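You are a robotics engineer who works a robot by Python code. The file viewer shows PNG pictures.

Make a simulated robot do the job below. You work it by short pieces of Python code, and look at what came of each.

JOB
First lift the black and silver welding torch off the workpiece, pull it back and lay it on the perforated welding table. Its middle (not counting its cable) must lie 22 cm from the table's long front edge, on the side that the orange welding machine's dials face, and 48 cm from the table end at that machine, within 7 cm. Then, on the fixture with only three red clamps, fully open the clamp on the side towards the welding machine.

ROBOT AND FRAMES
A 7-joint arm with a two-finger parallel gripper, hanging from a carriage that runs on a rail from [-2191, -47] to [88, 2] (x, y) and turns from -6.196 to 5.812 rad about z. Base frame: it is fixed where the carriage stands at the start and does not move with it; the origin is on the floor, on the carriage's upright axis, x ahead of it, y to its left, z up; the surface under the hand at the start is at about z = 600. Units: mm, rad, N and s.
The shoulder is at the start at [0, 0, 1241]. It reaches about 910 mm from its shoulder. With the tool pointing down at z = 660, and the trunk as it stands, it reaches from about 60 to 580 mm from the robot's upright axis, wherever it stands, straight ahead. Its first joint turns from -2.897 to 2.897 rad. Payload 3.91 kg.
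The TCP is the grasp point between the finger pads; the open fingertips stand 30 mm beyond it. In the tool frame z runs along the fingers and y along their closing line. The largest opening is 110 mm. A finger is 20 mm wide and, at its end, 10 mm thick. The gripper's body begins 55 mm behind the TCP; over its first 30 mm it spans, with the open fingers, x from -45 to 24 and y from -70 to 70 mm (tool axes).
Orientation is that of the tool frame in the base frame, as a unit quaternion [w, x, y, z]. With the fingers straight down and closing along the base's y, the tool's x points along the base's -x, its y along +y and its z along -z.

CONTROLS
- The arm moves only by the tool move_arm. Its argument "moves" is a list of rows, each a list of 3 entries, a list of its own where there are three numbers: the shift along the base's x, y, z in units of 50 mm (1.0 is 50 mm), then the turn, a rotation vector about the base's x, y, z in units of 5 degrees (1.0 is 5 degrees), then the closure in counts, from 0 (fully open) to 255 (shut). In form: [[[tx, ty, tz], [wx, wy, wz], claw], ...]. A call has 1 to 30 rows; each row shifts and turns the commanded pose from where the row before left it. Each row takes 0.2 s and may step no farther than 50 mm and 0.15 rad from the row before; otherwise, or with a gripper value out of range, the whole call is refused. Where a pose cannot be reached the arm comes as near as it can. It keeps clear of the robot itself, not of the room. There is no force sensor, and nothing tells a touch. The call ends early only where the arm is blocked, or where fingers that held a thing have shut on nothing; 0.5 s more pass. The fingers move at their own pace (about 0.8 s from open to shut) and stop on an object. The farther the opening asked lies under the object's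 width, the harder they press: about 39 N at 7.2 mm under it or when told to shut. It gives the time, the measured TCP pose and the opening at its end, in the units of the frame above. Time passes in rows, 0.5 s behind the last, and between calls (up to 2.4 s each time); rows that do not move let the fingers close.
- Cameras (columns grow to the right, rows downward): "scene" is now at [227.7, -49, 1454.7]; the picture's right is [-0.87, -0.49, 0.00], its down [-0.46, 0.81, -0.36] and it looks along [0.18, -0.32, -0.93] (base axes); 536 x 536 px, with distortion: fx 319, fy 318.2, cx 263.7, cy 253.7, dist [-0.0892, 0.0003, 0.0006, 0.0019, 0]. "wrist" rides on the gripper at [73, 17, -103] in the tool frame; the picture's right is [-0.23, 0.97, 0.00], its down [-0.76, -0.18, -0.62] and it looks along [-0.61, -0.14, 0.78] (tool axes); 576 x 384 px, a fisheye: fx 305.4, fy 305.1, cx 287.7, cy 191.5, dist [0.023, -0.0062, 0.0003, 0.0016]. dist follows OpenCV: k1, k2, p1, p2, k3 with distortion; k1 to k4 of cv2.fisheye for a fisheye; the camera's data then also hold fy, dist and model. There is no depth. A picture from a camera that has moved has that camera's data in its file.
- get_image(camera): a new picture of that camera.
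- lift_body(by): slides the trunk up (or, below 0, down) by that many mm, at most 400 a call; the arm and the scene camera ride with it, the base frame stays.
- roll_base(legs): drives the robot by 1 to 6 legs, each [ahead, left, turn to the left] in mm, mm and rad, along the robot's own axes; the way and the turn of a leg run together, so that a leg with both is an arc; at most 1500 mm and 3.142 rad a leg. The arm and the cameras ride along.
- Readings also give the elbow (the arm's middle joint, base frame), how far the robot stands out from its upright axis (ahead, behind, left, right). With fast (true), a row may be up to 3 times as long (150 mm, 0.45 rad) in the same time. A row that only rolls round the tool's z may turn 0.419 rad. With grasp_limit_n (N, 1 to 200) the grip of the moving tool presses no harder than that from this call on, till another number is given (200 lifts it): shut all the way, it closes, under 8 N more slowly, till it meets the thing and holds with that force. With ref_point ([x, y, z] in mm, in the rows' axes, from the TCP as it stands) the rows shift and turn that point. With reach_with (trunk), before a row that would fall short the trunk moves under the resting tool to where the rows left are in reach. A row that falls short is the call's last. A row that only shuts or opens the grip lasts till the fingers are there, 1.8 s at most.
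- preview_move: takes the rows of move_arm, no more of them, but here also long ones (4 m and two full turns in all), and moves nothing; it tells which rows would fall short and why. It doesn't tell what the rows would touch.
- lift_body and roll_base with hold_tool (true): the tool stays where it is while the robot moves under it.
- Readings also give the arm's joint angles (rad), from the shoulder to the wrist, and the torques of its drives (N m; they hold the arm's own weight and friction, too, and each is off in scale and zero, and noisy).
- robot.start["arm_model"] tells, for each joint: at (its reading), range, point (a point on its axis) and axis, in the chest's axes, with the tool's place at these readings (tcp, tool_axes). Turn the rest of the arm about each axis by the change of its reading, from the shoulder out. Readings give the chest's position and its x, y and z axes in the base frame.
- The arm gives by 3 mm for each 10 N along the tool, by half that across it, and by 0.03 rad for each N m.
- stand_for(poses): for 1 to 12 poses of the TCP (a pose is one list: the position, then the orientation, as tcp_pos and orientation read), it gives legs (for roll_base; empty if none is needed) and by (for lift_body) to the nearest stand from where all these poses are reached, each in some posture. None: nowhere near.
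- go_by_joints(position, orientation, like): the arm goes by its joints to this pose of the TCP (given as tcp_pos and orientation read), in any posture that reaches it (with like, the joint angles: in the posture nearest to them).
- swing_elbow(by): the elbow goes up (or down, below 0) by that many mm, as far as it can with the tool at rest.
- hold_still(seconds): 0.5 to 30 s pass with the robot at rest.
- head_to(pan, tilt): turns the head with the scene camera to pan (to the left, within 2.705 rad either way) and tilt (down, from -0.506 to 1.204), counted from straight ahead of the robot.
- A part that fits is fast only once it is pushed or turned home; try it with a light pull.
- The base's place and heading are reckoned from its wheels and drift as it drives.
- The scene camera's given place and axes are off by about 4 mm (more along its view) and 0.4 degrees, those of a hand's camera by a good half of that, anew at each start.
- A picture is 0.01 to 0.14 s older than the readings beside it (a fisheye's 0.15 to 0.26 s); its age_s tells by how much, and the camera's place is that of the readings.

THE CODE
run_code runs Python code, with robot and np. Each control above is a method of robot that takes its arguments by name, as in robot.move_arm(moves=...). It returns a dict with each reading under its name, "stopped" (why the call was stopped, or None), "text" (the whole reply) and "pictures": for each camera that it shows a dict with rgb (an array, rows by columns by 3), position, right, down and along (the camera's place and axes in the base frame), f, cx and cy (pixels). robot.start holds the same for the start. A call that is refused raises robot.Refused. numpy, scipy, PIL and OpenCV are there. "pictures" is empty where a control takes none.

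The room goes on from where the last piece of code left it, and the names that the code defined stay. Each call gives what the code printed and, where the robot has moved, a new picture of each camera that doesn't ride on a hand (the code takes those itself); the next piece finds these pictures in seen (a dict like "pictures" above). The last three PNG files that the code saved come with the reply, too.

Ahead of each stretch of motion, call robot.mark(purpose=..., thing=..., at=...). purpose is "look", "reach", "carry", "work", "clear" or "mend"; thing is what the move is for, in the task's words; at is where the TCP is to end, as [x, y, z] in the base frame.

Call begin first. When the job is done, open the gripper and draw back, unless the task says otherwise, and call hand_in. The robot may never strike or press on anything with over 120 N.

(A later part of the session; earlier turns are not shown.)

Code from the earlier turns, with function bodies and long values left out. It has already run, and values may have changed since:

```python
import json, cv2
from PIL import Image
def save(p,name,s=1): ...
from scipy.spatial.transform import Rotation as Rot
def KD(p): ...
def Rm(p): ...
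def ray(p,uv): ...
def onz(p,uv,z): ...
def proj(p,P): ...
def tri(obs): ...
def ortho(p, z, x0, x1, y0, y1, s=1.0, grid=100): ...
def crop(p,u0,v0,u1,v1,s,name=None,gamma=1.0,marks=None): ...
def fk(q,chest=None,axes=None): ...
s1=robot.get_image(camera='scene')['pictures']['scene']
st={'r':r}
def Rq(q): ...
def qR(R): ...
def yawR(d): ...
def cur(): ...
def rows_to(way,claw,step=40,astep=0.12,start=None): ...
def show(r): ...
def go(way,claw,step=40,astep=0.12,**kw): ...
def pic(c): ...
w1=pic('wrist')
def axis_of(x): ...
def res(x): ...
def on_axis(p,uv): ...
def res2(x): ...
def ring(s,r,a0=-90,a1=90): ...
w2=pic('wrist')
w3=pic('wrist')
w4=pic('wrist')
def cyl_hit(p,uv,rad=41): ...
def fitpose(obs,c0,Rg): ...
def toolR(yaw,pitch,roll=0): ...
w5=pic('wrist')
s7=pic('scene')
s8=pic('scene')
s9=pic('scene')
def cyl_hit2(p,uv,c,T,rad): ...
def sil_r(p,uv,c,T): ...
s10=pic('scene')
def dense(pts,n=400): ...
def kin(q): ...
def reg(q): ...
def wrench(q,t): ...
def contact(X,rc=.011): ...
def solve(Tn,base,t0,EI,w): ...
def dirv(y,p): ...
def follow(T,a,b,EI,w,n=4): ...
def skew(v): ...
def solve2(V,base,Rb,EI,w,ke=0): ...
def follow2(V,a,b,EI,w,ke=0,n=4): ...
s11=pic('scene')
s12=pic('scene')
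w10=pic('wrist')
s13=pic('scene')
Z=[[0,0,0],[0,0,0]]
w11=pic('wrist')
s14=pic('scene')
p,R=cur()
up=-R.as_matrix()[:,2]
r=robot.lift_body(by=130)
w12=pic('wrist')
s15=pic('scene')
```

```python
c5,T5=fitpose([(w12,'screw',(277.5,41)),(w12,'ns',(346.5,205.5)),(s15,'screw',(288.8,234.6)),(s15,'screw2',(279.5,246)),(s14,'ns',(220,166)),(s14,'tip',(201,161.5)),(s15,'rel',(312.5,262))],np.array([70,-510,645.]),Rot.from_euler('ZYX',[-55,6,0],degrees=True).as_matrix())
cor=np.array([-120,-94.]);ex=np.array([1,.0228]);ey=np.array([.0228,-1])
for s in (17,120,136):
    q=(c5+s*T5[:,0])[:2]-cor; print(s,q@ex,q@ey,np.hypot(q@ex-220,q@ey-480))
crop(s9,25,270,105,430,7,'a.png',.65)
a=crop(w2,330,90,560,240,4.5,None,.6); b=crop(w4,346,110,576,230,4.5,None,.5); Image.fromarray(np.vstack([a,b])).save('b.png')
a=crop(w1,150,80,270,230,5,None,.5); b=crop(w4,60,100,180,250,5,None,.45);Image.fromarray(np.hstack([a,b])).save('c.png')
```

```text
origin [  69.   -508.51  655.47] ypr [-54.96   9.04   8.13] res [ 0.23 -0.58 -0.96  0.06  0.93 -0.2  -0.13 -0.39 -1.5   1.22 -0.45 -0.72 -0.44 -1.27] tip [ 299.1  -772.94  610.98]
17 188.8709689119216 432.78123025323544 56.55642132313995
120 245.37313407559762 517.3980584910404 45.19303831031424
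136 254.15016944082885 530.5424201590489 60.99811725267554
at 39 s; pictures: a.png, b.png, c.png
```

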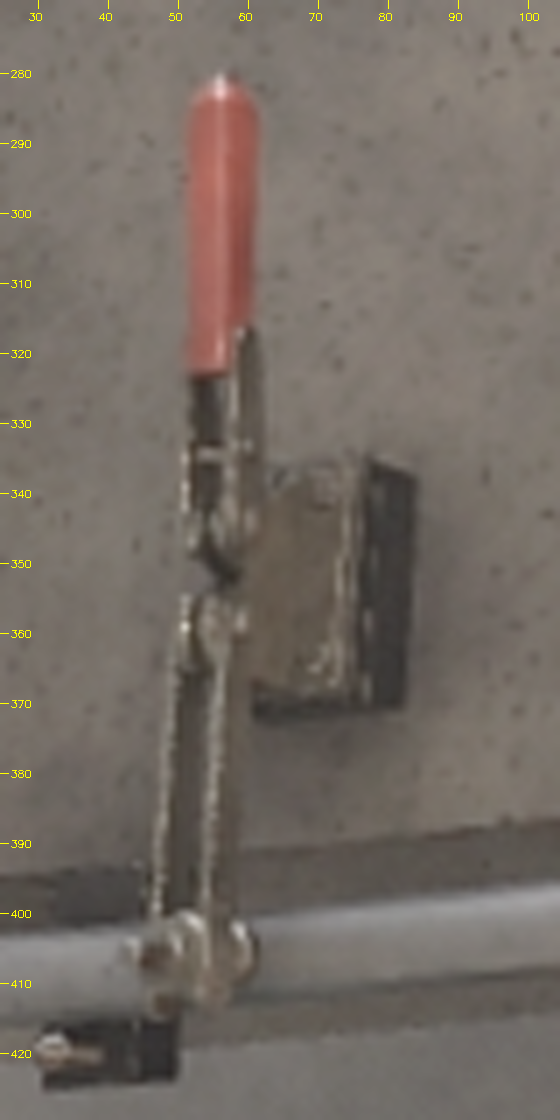

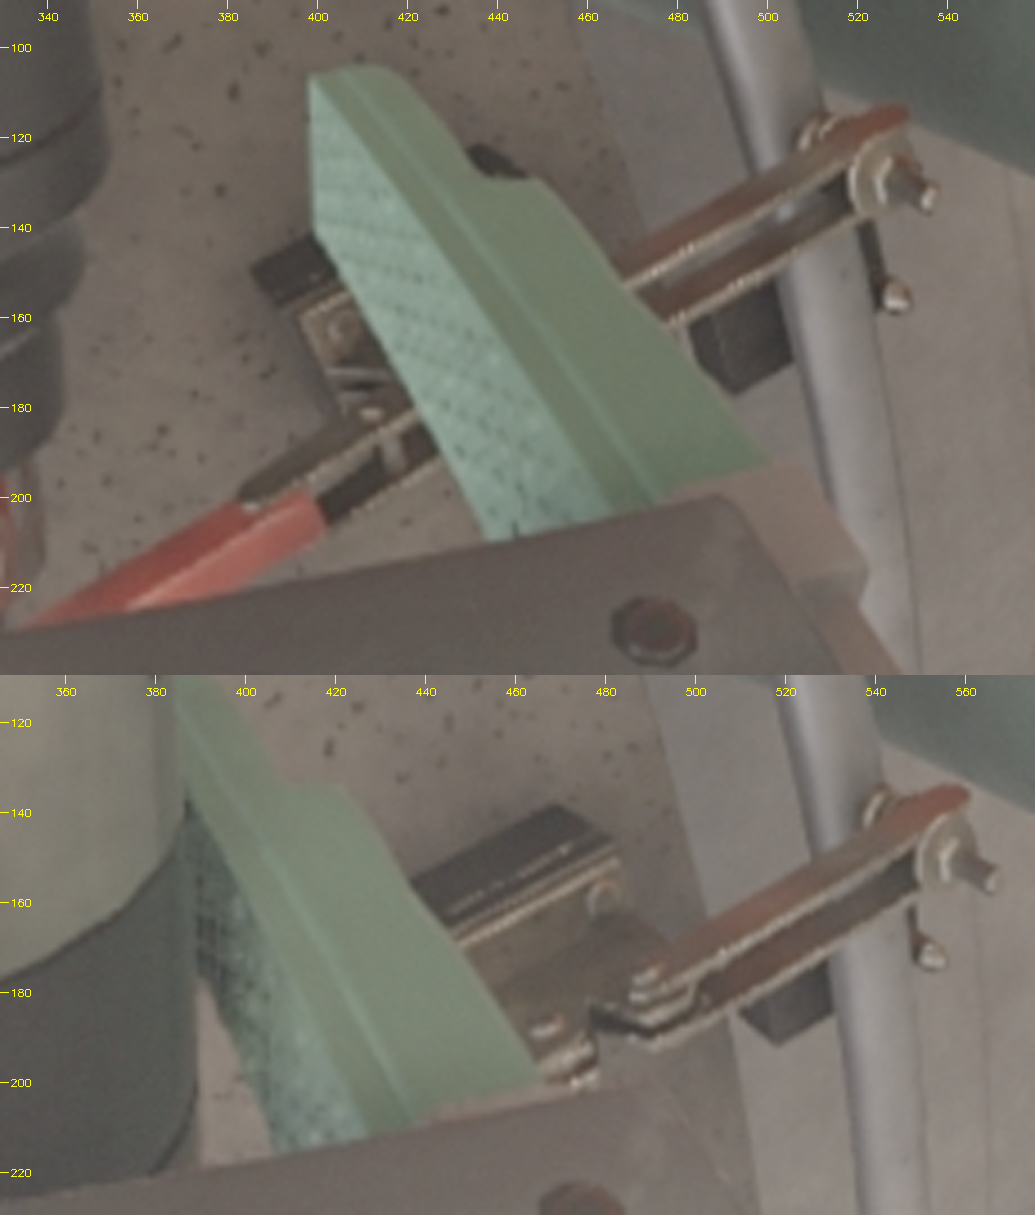

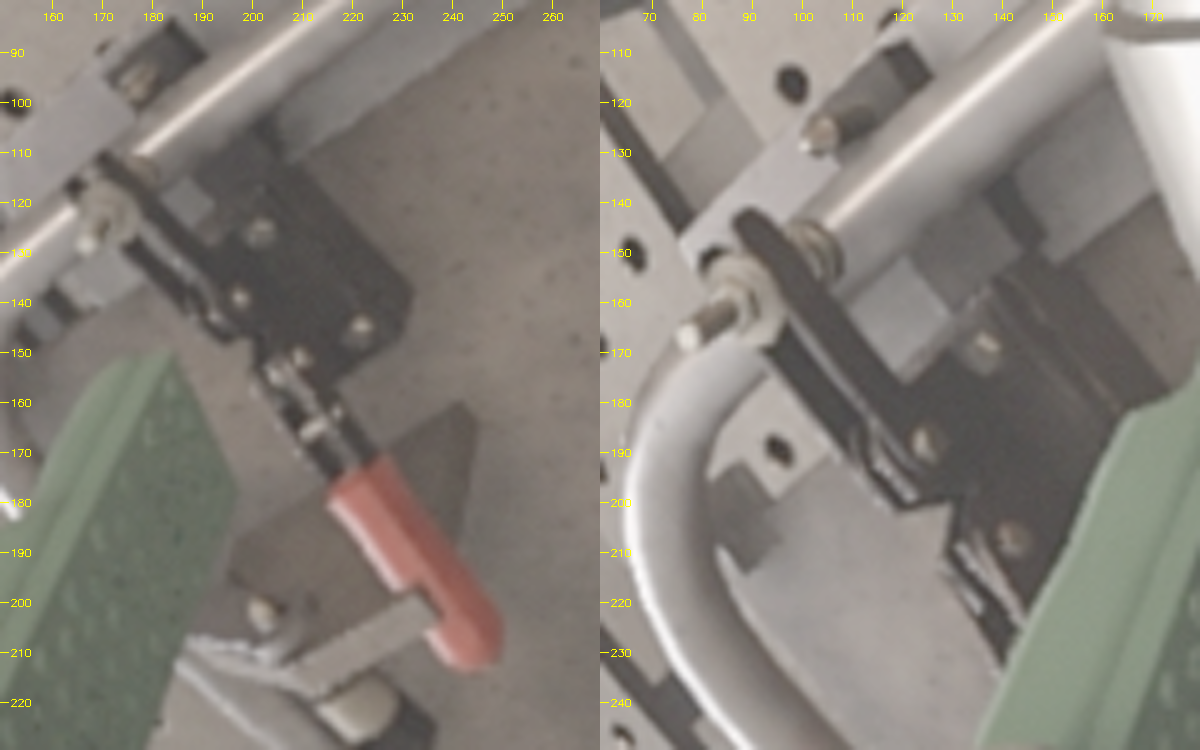

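```python
print('bar pin',tri([(w4,(489.5,176)),(s9,(59,358.5)),(w1,(437,121))]))
print('handle pin',tri([(w4,(466.5,187.5)),(s9,(59.5,344))]))
print('pin 3',tri([(w2,(412,181)),(s9,(59.5,333))]))
print('red start top',tri([(w2,(400,202)),(s9,(54.3,322.7)),(s7,(226.5,227.8))]))
print('red tip',tri([(w1,(358,178)),(s9,(56,280.5)),(s7,(250,204.3)),(s8,(82,296.5))]))
print('spindle top',tri([(w2,(535.5,133.5)),(w4,(565.5,154.5)),(s9,(44,405.5))]))
print('front clamp pins',tri([(w1,(197.7,139.3)),(w4,(125,187.5))]),tri([(w1,(209.3,151.3)),(w4,(142,207))]))
def side(p,x,y0,y1,z0,z1,s=4,g=.6):
    ys=np.arange(y1,y0,-1/s); zs=np.arange(z1,z0,-1/s); Y,Zz=np.meshgrid(ys,zs)
    uv=proj(p,np.c_[x-0.0228*(Y.ravel()+185),Y.ravel(),Zz.ravel()]).astype(np.float32)
    im=cv2.remap(p['rgb'],uv[:,0].reshape(Y.shape),uv[:,1].reshape(Y.shape),cv2.INTER_CUBIC); im=np.ascontiguousarray((255*(im/255.)**g).astype(np.uint8))
    for y in range(int(y0//20+1)*20,int(y1),20): c=int((y1-y)*s); cv2.line(im,(c,0),(c,10),(255,255,0)); cv2.putText(im,str(y),(c-15,22),0,.35,(255,255,0))
    for z in range(int(z0//20+1)*20,int(z1),20): c=int((z1-z)*s); cv2.line(im,(0,c),(10,c),(255,255,0)); cv2.putText(im,str(z),(12,c+4),0,.35,(255,255,0))
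    return im
avg=np.mean([side(p,526,-320,-60,770,880,3) for p in (s9,s10,s11,s12,s13,s14)],0).astype(np.uint8)
I=[avg]+[side(p,526,-320,-60,770,880,3) for p in (w1,w2,w3,w4,w5)]
Image.fromarray(np.vstack([np.hstack(I[i:i+2]) for i in (0,2,4)])).save('a.png')
```

```text
bar pin (array([ 525.91, -166.33,  832.03]), [[0.0, 1.5], [0.9, 0.0], [0.4, -0.0]])
handle pin (array([ 526.39, -190.55,  832.37]), [[0.8, 2.7], [1.5, 0.3]])
pin 3 (array([ 522.51, -207.69,  842.72]), [[1.4, 2.3], [1.4, -0.1]])
red start top (array([ 531.81, -224.77,  848.64]), [[0.8, 3.0], [0.8, 0.2], [0.3, 0.5]])
red tip (array([ 532.88, -298.81,  859.6 ]), [[-0.1, 1.3], [0.5, 0.3], [0.4, 0.2], [-0.2, 0.4]])
spindle top (array([531.5 , -90.79, 852.69]), [[0.2, 0.8], [0.4, 0.7], [0.9, 0.1]])
front clamp pins (array([ 376.29, -448.28,  837.31]), [[0.0, -0.4], [-0.1, 0.6]]) (array([ 400.  , -449.05,  834.61]), [[-0.0, -0.5], [-0.0, 0.7]])
at 39 s; pictures: a.png
```

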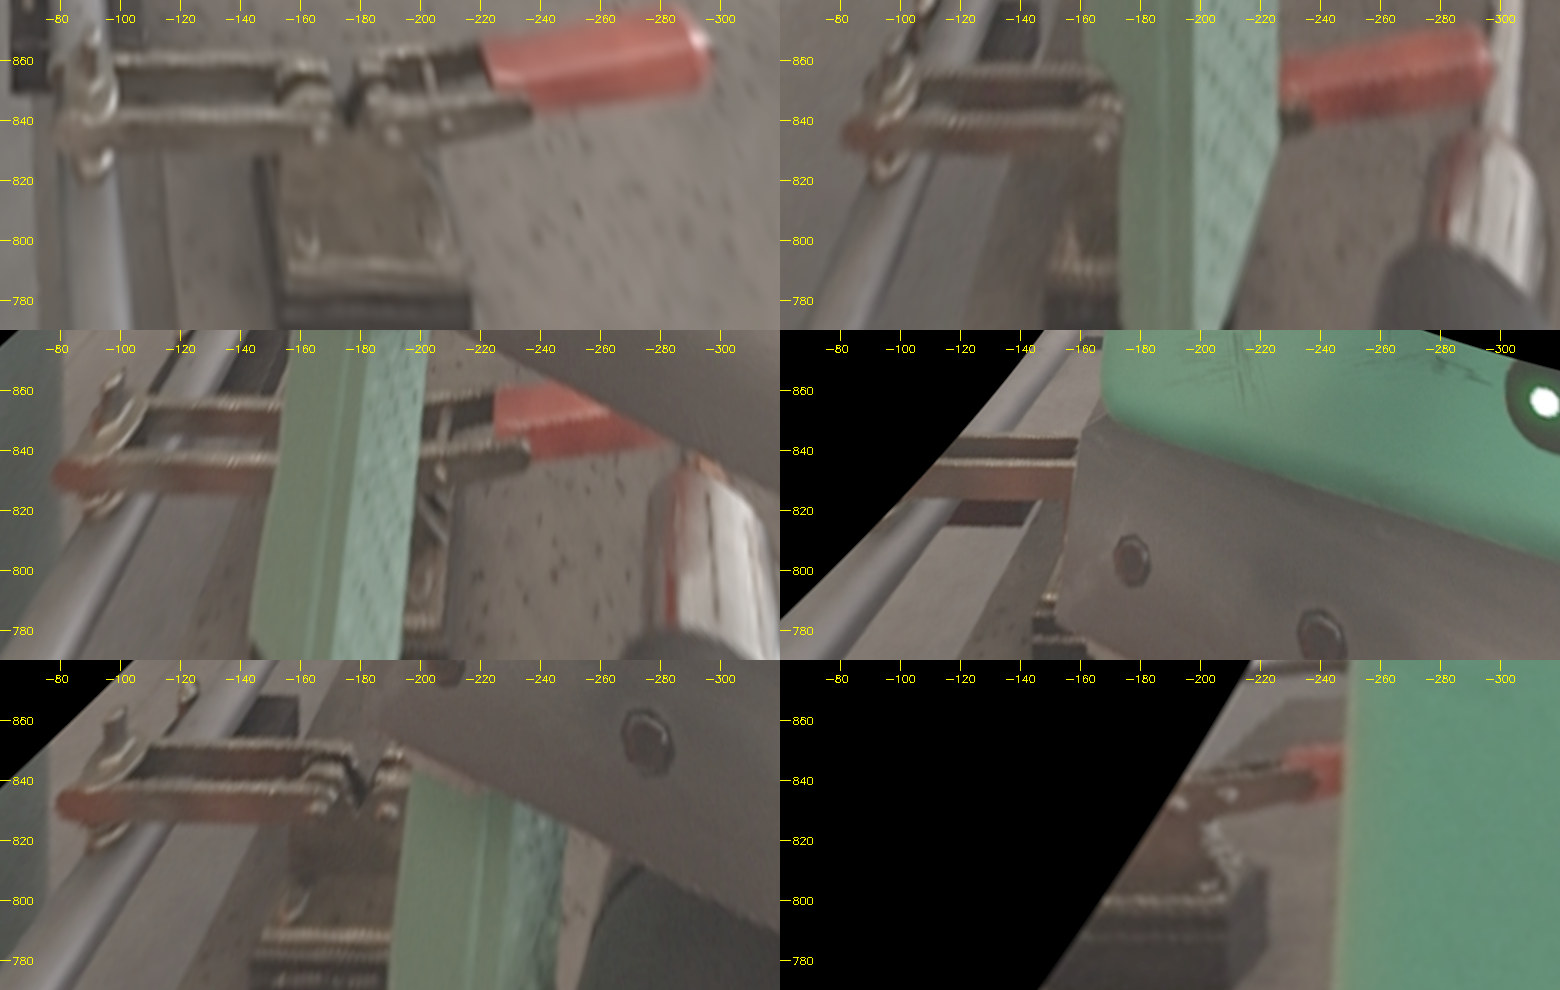

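```python
HP=np.array([533.,-190,832.5]); hx=np.array([1,.0228,0]);hx/=np.linalg.norm(hx); hy=np.array([hx[1],-hx[0],0]); ez=np.array([0,0,1.])
def hpos(a,rr=93): a=np.radians(a); return HP+rr*(np.cos(a)*hy+np.sin(a)*ez)
def hR(phi): return toolR(-88.7,phi)
print(hR(35).as_matrix()[:,2])
print(robot.stand_for(poses=[list(hpos(10))+qR(hR(35)),list(hpos(10)+[0,-15,70])+qR(hR(32)),list(hpos(80))+qR(hR(-35))])['text'])
robot.mark(purpose='reach',thing='red clamp on the side towards the welding machine',at=hpos(10).tolist())
r=robot.roll_base(legs=[[80,0,0]]); st['r']=r; show(r); print(r['robot x, y, heading'])
r=robot.head_to(pan=-0.9,tilt=1.15); st['r']=r
s16=pic('scene')
r=go([([200,-480,950],toolR(-65,0),60),([400,-370,975],toolR(-80,18),140),(hpos(10)+[-20,-15,95],hR(28),150),(hpos(10)+[0,-10,65],hR(32),150,20)],150)
w13=pic('wrist'); s17=pic('scene')
MK=np.array([hpos(10,k) for k in (0,35,93,110)])
crop(w13,100,0,520,280,2.6,'a.png',.7,MK); crop(s17,100,100,400,400,3.6,'b.png',.8,MK)
```

```text
[-0.01  0.57 -0.82]
legs: [[85.1, 1.8, 0.0]]
by: -200.0
stopped None; t 40.7; tcp_pos [148.6, -513.2, 848.8]; orientation [0.043, 0.497, 0.867, -0.019]; width 109.9; joint angles [0.642, 1.26, 1.869, 1.557, -1.154, -1.265, -1.281]; joint torques [-0.45, 17.91, -8.38, 1.22, -0.11, -0.01, 0.05]; elbow [327.3, -227.6, 1163.2]; chest position [80.9, 0.5, 1280.7]; 
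[80.1, 0.8, -0.002]
stopped None; t 45.8; tcp_pos [537.5, -291.9, 915.0]; orientation [-0.198, 0.672, 0.687, 0.192]; width 44.8; joint angles [0.208, 1.447, 1.963, 1.079, -1.513, -1.71, 0.236]; joint torques [-0.24, 22.65, -6.39, -2.08, 0.12, -0.66, -0.05]; elbow [417.1, -105.7, 1223.2]; chest position [81.2, 0.6, 1280.2];
at 46 s; pictures: scene, a.png, b.png
```

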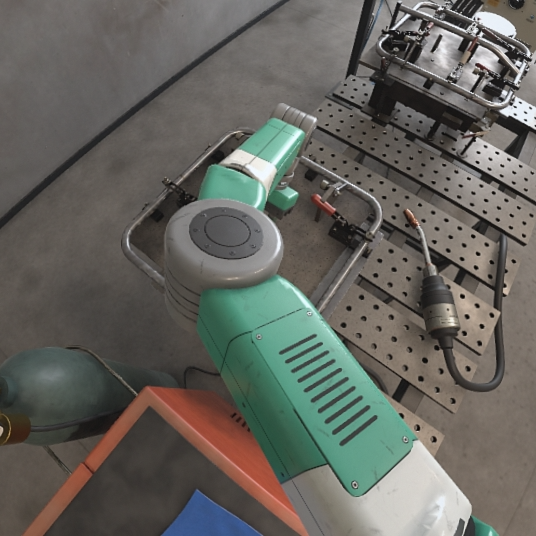

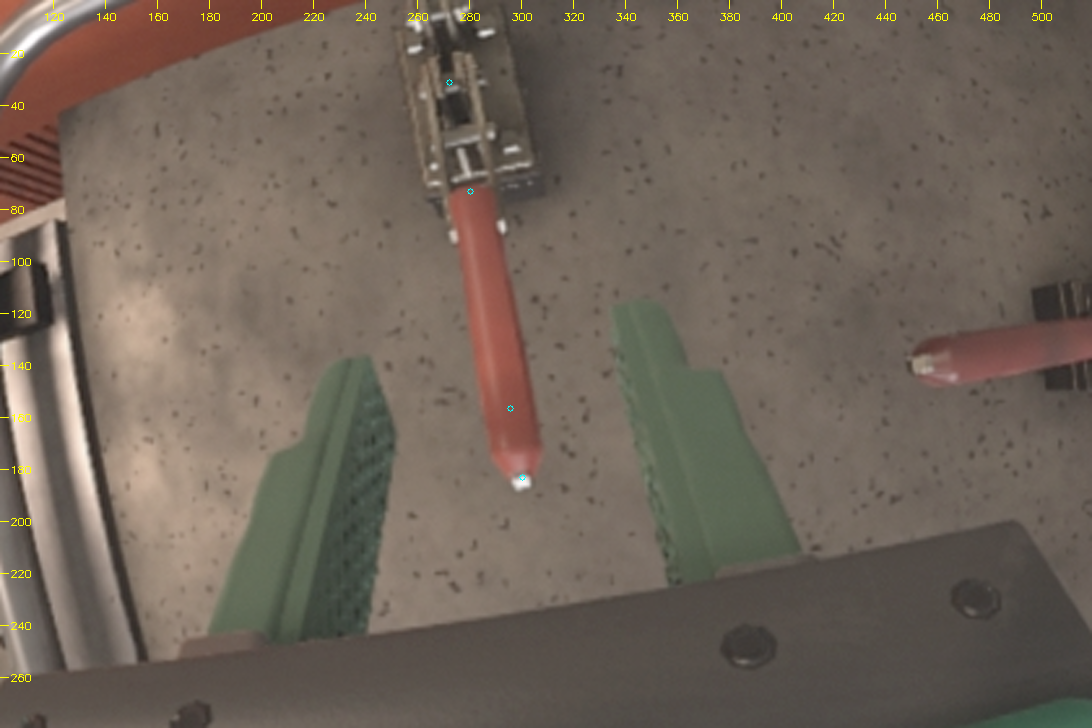

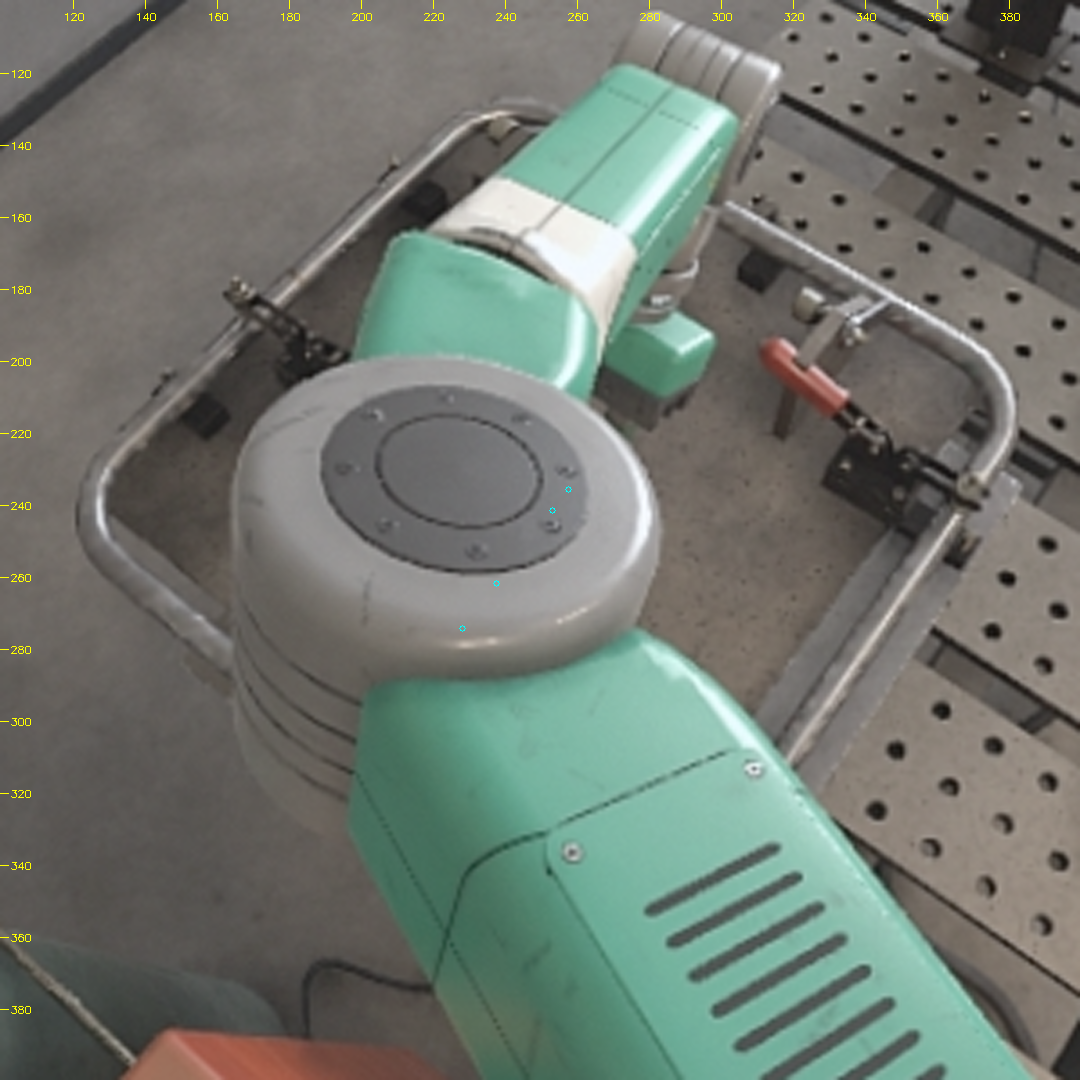

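```python
print('pin',tri([(w4,(466.5,187.5)),(s9,(59.5,344)),(w13,(262.3,36.7))]))
print('pin3',tri([(w2,(412,181)),(w13,(266,57))]))
print('tip',tri([(w1,(358,178)),(s9,(56,280.5)),(s7,(250,204.3)),(w13,(300,185))]))
arc=[(hpos(10+a),hR(35-a)) for a in range(0,81,10)]
print(robot.preview_move(moves=rows_to(arc,150,100,1))['text'])
r=go([(hpos(10)+[0,-3,18],hR(35),150,20),(hpos(10),hR(35),150,9)],150)
w14=pic('wrist'); crop(w14,100,0,520,280,2.6,'a.png',.7,MK)
```

```text
pin (array([ 525.8 , -191.18,  832.53]), [[0.1, 2.6], [1.8, -0.1], [0.5, -1.9]])
pin3 (array([ 525.55, -207.66,  832.67]), [[-1.1, 0.1], [0.1, -1.4]])
tip (array([ 535.06, -299.4 ,  856.61]), [[-0.2, 1.3], [0.4, 0.7], [-0.0, 0.2], [-0.6, 0.9]])
every row is in reach
stopped None; t 47.4; tcp_pos [534.2, -280.5, 848.5]; orientation [-0.214, 0.666, 0.683, 0.212]; width 44.8; joint angles [0.284, 1.33, 2.03, 0.909, -1.473, -1.648, 0.278]; joint torques [0.29, 22.07, -5.31, -2.07, 0.15, -0.68, 0.01]; elbow [401.8, -125.6, 1180.1]; chest position [81.3, 0.6, 1280.3];
at 47 s; pictures: scene, a.png
```

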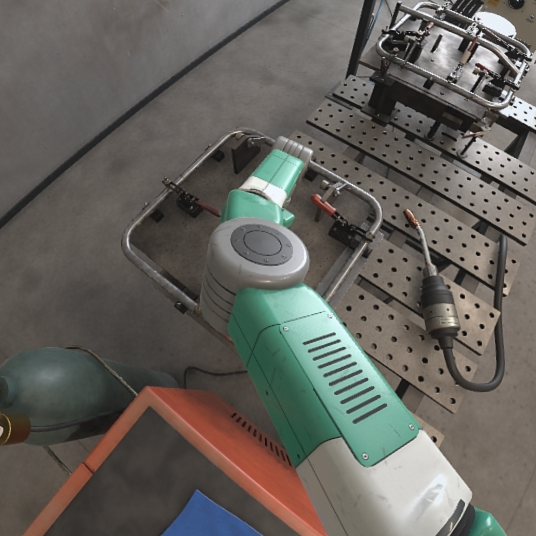

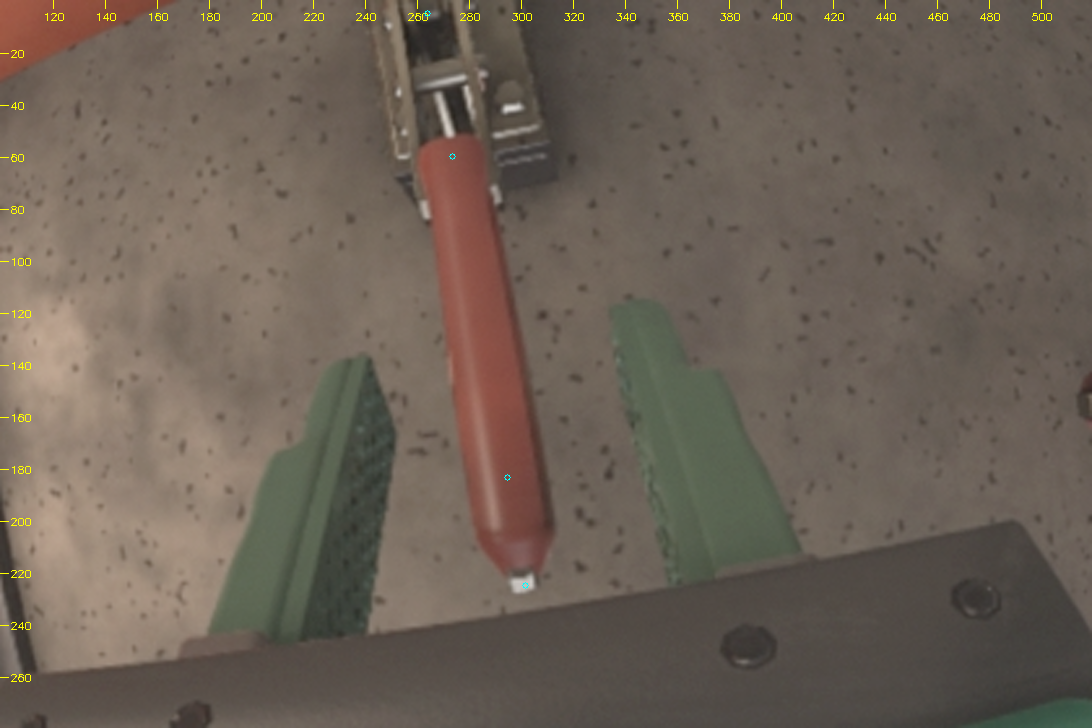

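```python
W0=wrench(r['joint angles'],r['joint torques']); print(W0)
r=robot.move_arm(moves=[Z+[255]]); st['r']=r; show(r); print(wrench(r['joint angles'],r['joint torques']))
w15=pic('wrist')
robot.mark(purpose='work',thing='red clamp on the side towards the welding machine',at=hpos(75).tolist())
def report(r):
    v=np.array(r['tcp_pos'])-HP; a=np.arctan2(v[2],v@hy); W=wrench(r['joint angles'],r['joint torques'])
    er=np.cos(a)*hy+np.sin(a)*ez; et=-np.sin(a)*hy+np.cos(a)*ez
    print('angle %.1f radius %.1f Frad %.1f Ftan %.1f Fx %.1f hinge moment %.2f'%(np.degrees(a),np.hypot(v[2],v@hy),W[:3]@er,W[:3]@et,W[0],-(W[3:]+np.cross(v/1e3,W[:3]))@hx),W)
def swing(deg,n):
    r=robot.move_arm(moves=[[[0,0,0],(-hx*deg/n/5).tolist(),255]]*n,ref_point=(HP-cur()[0]).tolist()); st['r']=r; show(r); report(r); return r
r=swing(18,6)
w16=pic('wrist'); s18=pic('scene')
Image.fromarray(np.hstack([crop(p,180,0,400,260,2.8,None,.7) for p in (w15,w16)])).save('a.png'); crop(s18,100,150,350,400,4,'b.png',.8)
```

```text
[-6.86  6.58  4.64 -1.37 -1.19 -0.8 ]
stopped None; t 48.2; tcp_pos [534.4, -280.4, 848.4]; orientation [-0.214, 0.666, 0.683, 0.212]; width 11.9; joint angles [0.284, 1.33, 2.03, 0.909, -1.473, -1.648, 0.278]; joint torques [0.62, 21.9, -6.17, -2.31, -0.14, -0.88, 0.0]; elbow [401.8, -125.6, 1180.1]; chest position [81.3, 0.6, 1280.2]; 
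[-8.77  9.64  4.86 -2.   -1.8  -1.23]
stopped None; t 49.8; tcp_pos [533.6, -272.9, 875.3]; orientation [-0.101, 0.692, 0.708, 0.103]; width 11.9; joint angles [-0.005, 1.414, 1.957, 1.316, -1.449, -1.443, 0.178]; joint torques [-0.09, 20.61, -7.14, -0.1, -0.76, -1.09, -0.01]; elbow [429.4, -30.7, 1210.1]; chest position [81.7, 1.3, 1279.9]; 
angle 27.3 radius 93.3 Frad -0.9 Ftan -0.1 Fx -0.7 hinge moment 0.58 [-0.74  0.76 -0.51 -0.57 -1.05 -0.32]
at 50 s; pictures: scene, a.png, b.png
```

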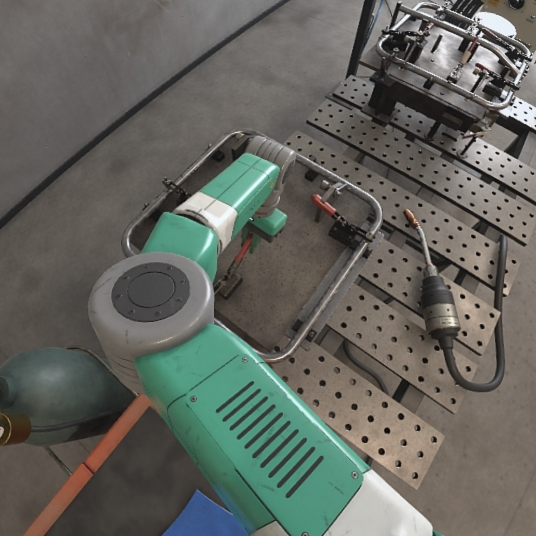

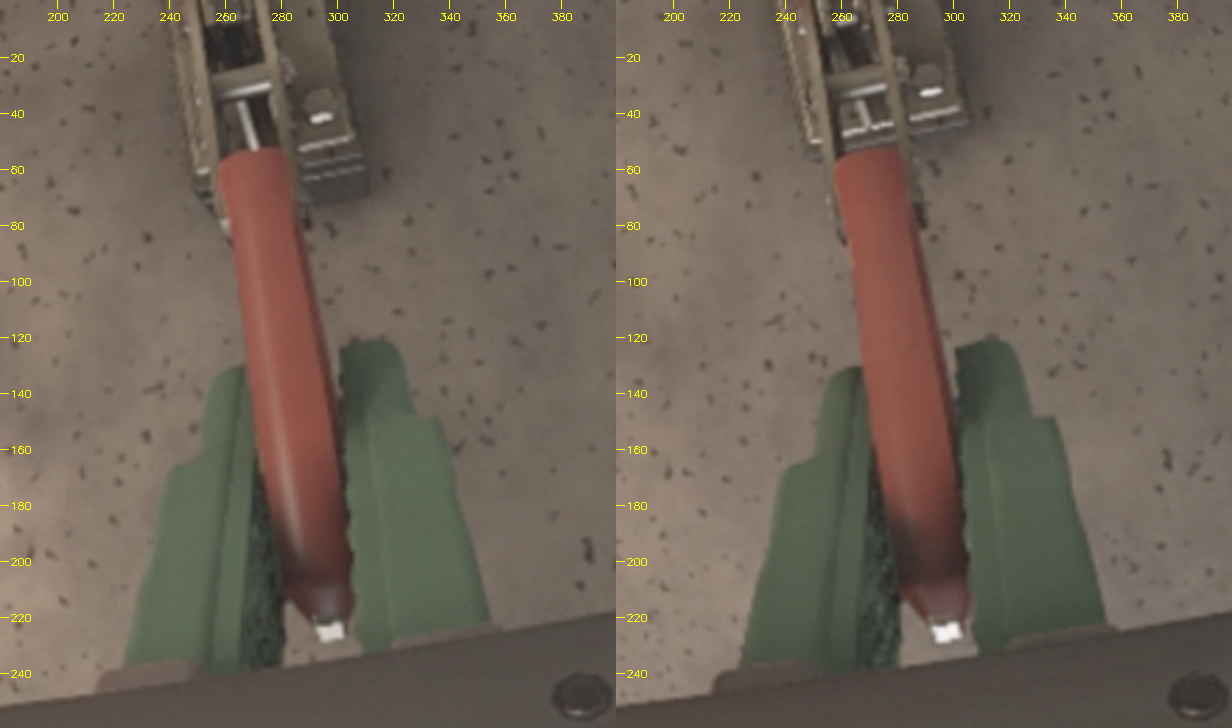

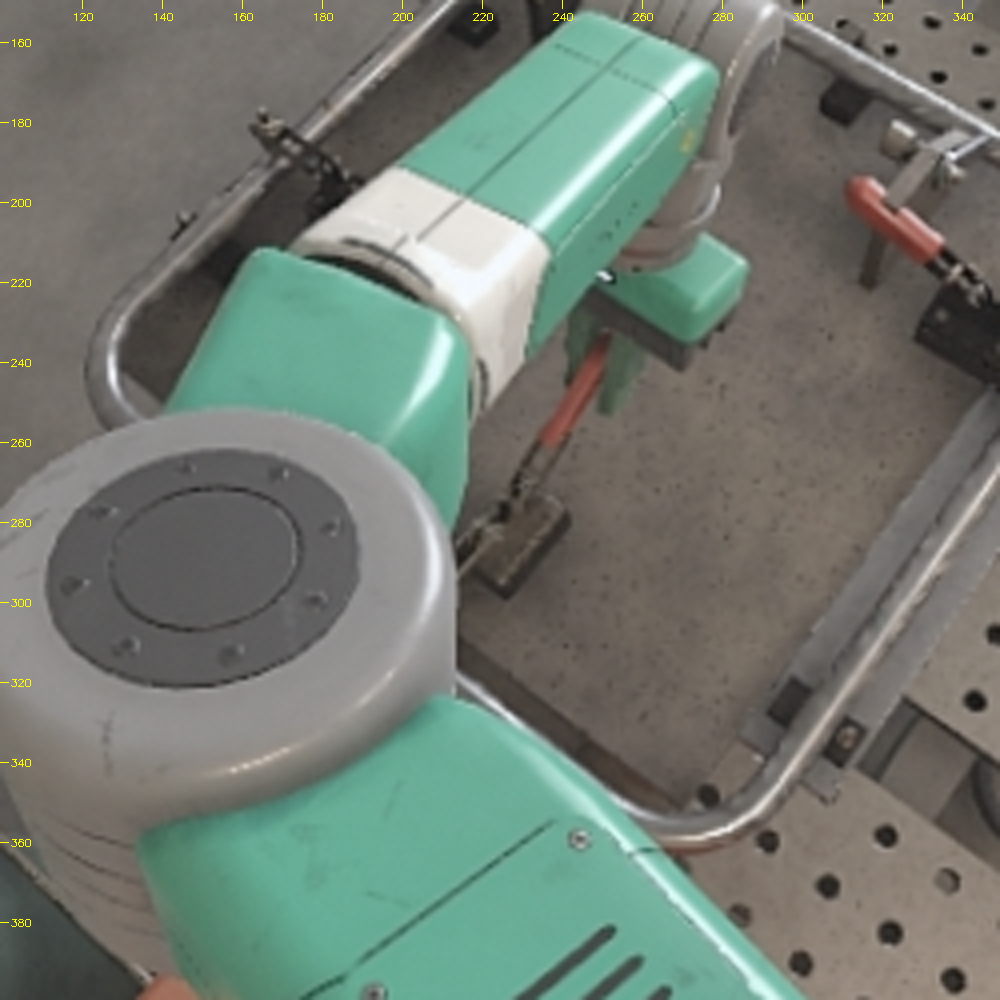

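```python
r=swing(30,8)
w17=pic('wrist'); s19=pic('scene')
Image.fromarray(np.hstack([crop(p,180,0,400,260,2.8,None,.7) for p in (w16,w17)])).save('a.png'); crop(s19,100,150,350,400,4,'b.png',.8)
```

```text
stopped None; t 51.7; tcp_pos [534.7, -240.0, 912.2]; orientation [0.084, 0.694, 0.711, -0.081]; width 11.9; joint angles [-0.447, 1.377, 1.847, 1.696, -1.396, -1.101, 0.264]; joint torques [0.88, 17.52, -7.16, 1.86, -0.7, -0.48, 0.08]; elbow [410.5, 124.5, 1202.3]; chest position [81.1, 1.4, 1281.5]; 
angle 57.9 radius 94.1 Frad 0.9 Ftan 1.7 Fx 0.2 hinge moment 0.95 [ 0.2   0.98  1.62 -0.77 -0.84  0.28]
at 52 s; pictures: scene, a.png, b.png
```

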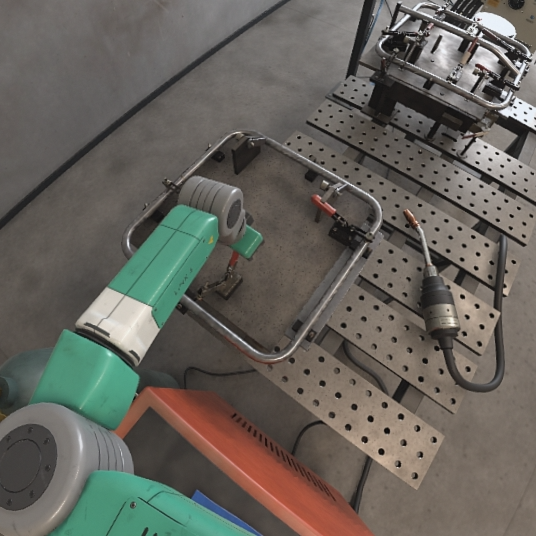

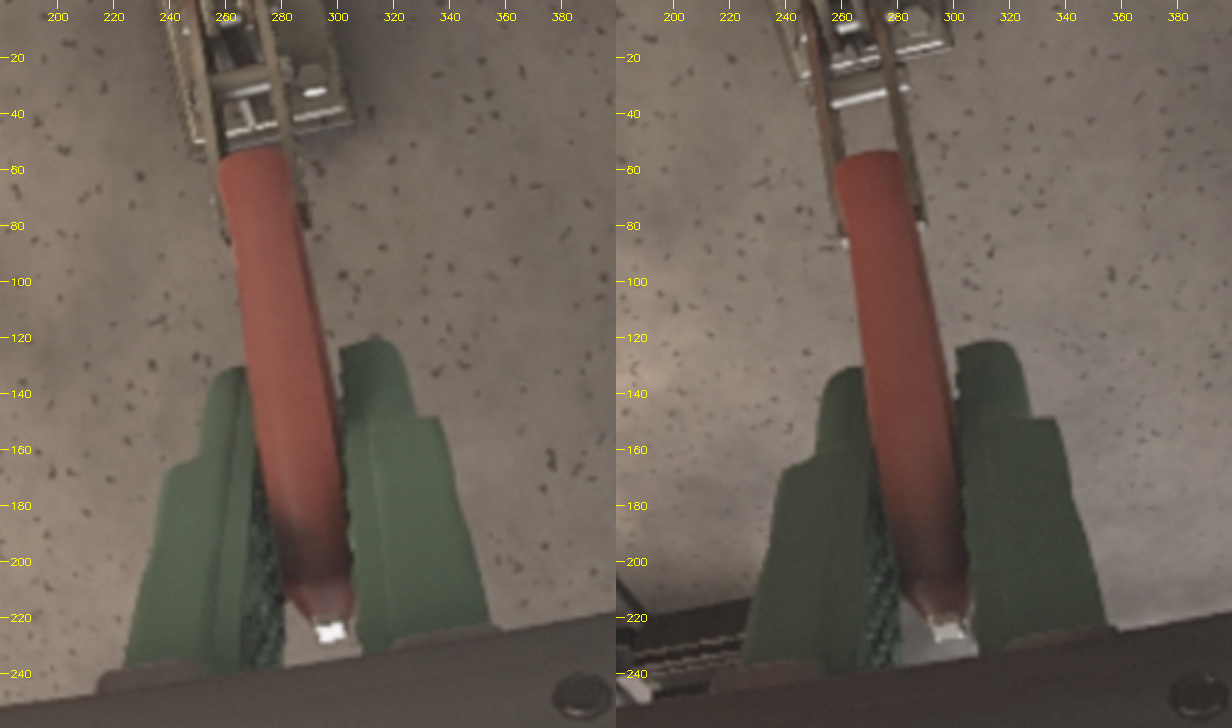

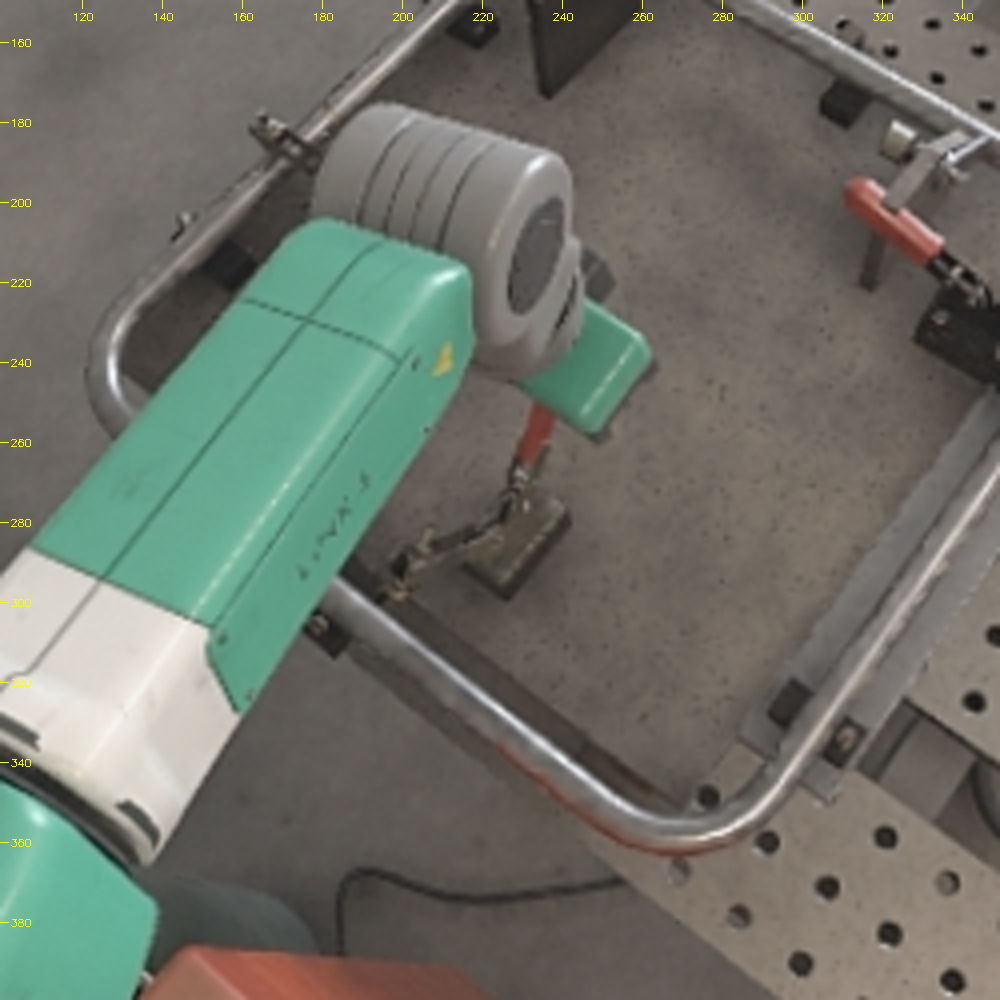

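```python
print('regulator',tri([(s1,(958/2,540/2)),(s17,(14,428))]))
Image.fromarray(side(s19,533,-300,-60,780,960,4)).save('c.png')
r=swing(12,4)
w18=pic('wrist'); s20=pic('scene')
Image.fromarray(np.hstack([crop(p,180,0,400,260,2.8,None,.7) for p in (w17,w18)])).save('a.png'); crop(s20,100,150,350,400,4,'b.png',.8)
```

```text
regulator (array([579.41, 245.66, 988.54]), [[-0.6, 1.1], [-1.4, 0.3]])
stopped None; t 52.9; tcp_pos [534.3, -222.7, 920.8]; orientation [0.158, 0.682, 0.697, -0.152]; width 11.9; joint angles [-0.614, 1.316, 1.826, 1.772, -1.431, -0.967, 0.396]; joint torques [-0.54, 16.16, -7.21, 1.92, -0.45, -0.54, 0.02]; elbow [383.1, 170.8, 1183.4]; chest position [81.0, 1.1, 1281.0]; 
angle 69.7 radius 94.2 Frad 2.3 Ftan -1.4 Fx 0.7 hinge moment 0.33 [ 0.67 -2.13  1.7  -0.45 -0.54  0.27]
at 53 s; pictures: scene, c.png, a.png, b.png
```

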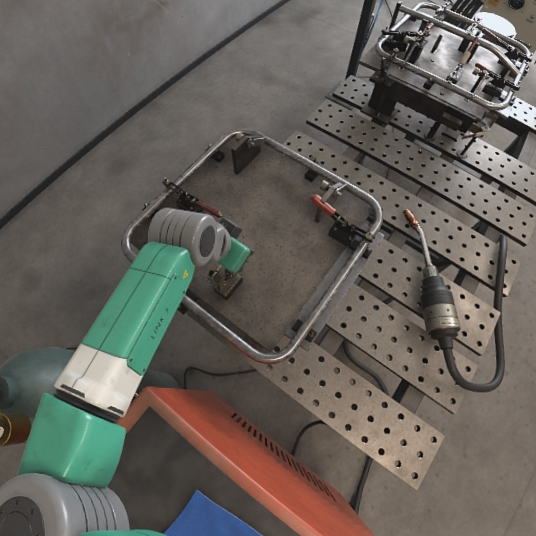

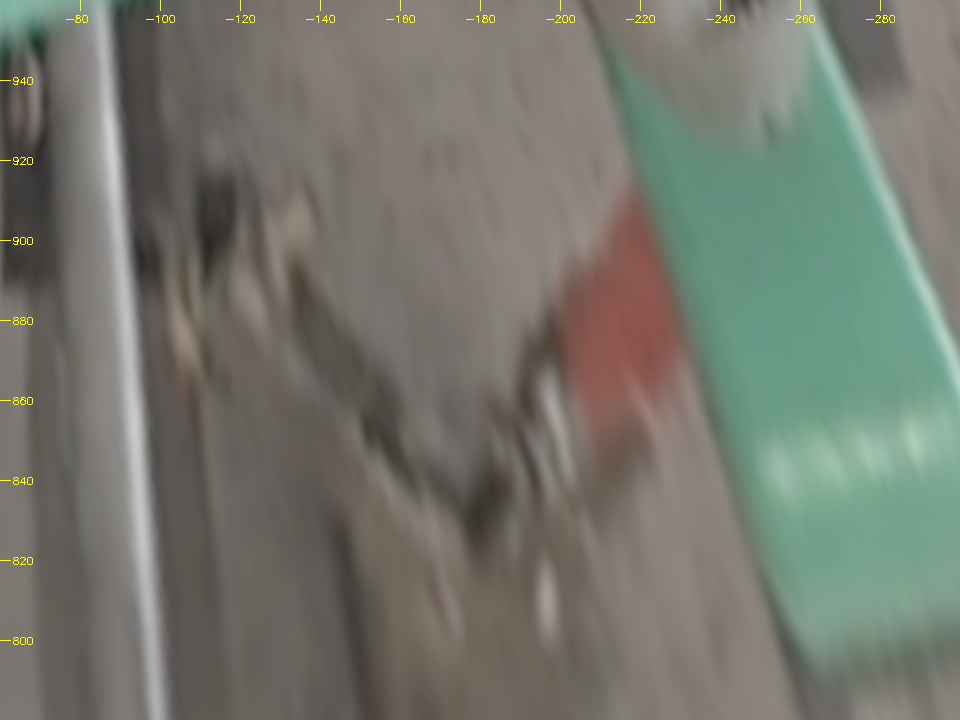

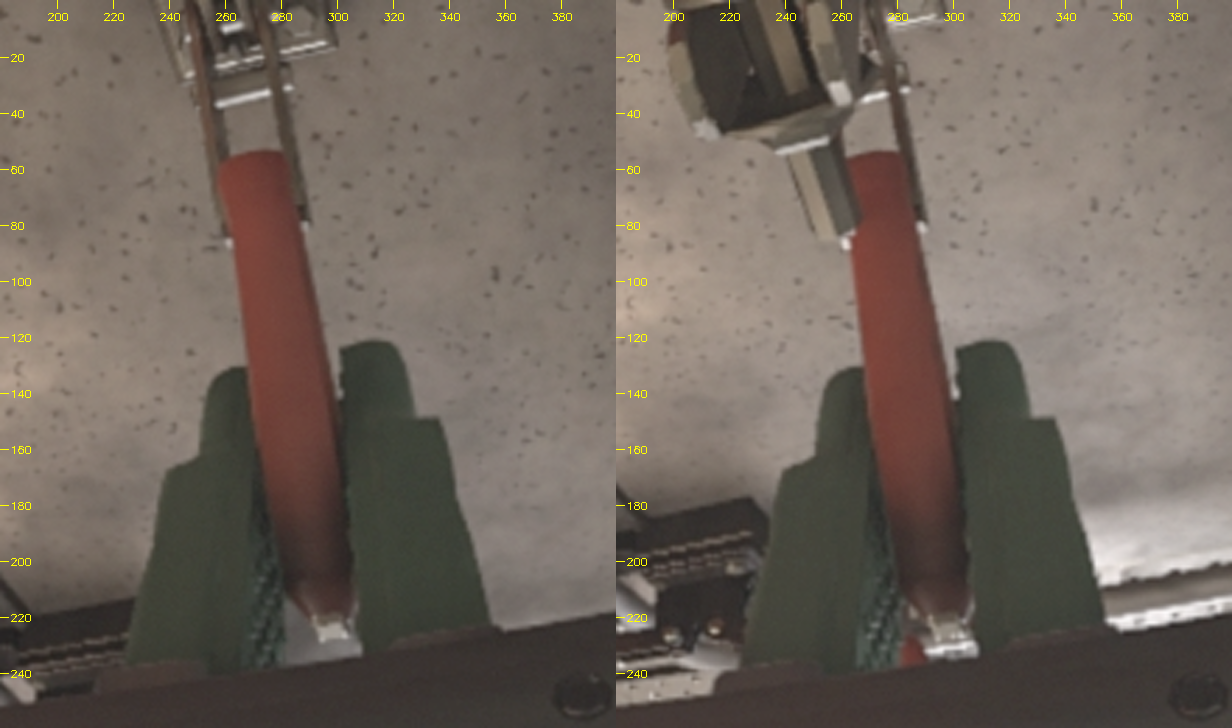

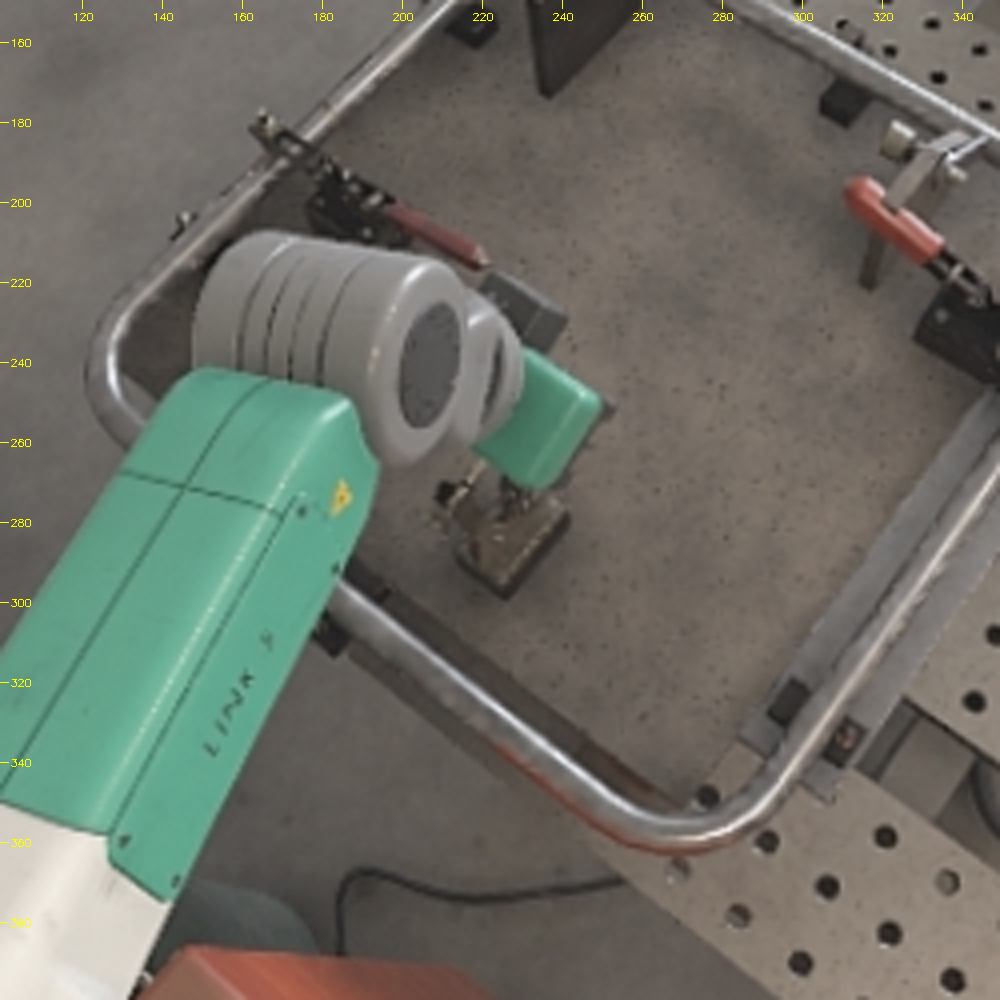

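```python
def onx(p,uv,x=533):
    d=ray(p,uv)[0]; return p['position']+d*(x-p['position'][0])/d[0]
q=onx(w18,(258,81)); print('spindle tail',q,np.degrees(np.arctan2(q[2]-832,q[1]+166))-15.4)
Wp=[w18]
for i in range(2):
    r=swing(4,2); Wp.append(pic('wrist'))
    if np.hypot(r['joint torques'][4]+.45,r['joint torques'][5]+.54)>1.2: break
s21=pic('scene')
Image.fromarray(np.hstack([crop(p,180,0,360,260,2.5,None,.7) for p in Wp])).save('a.png'); crop(s21,100,150,350,400,4,'b.png',.8)
```

```text
spindle tail [ 533.   -171.81  914.06] 78.6466521232799
stopped None; t 53.7; tcp_pos [532.7, -221.2, 921.4]; orientation [0.179, 0.678, 0.691, -0.174]; width 11.9; joint angles [-0.656, 1.286, 1.819, 1.78, -1.447, -0.934, 0.447]; joint torques [-3.67, 16.99, -7.28, 1.4, -0.62, -1.47, 0.04]; elbow [372.7, 178.9, 1171.8]; chest position [81.0, -0.4, 1280.3]; 
angle 70.7 radius 94.2 Frad 2.0 Ftan -10.0 Fx 1.6 hinge moment -0.82 [  1.65 -10.02  -1.4   -0.1   -0.92   0.55]
stopped None; t 54.4; tcp_pos [532.7, -221.5, 921.5]; orientation [0.2, 0.673, 0.685, -0.196]; width 11.9; joint angles [-0.695, 1.253, 1.813, 1.782, -1.47, -0.899, 0.504]; joint torques [-9.91, 20.81, -8.27, 0.16, -0.38, -2.86, 0.06]; elbow [360.7, 186.4, 1161.5]; chest position [81.5, -1.8, 1279.8]; 
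angle 70.5 radius 94.4 Frad 0.3 Ftan -26.9 Fx 4.5 hinge moment -2.84 [  4.53 -25.35  -8.71   0.32  -0.84   0.61]
at 54 s; pictures: scene, a.png, b.png
```

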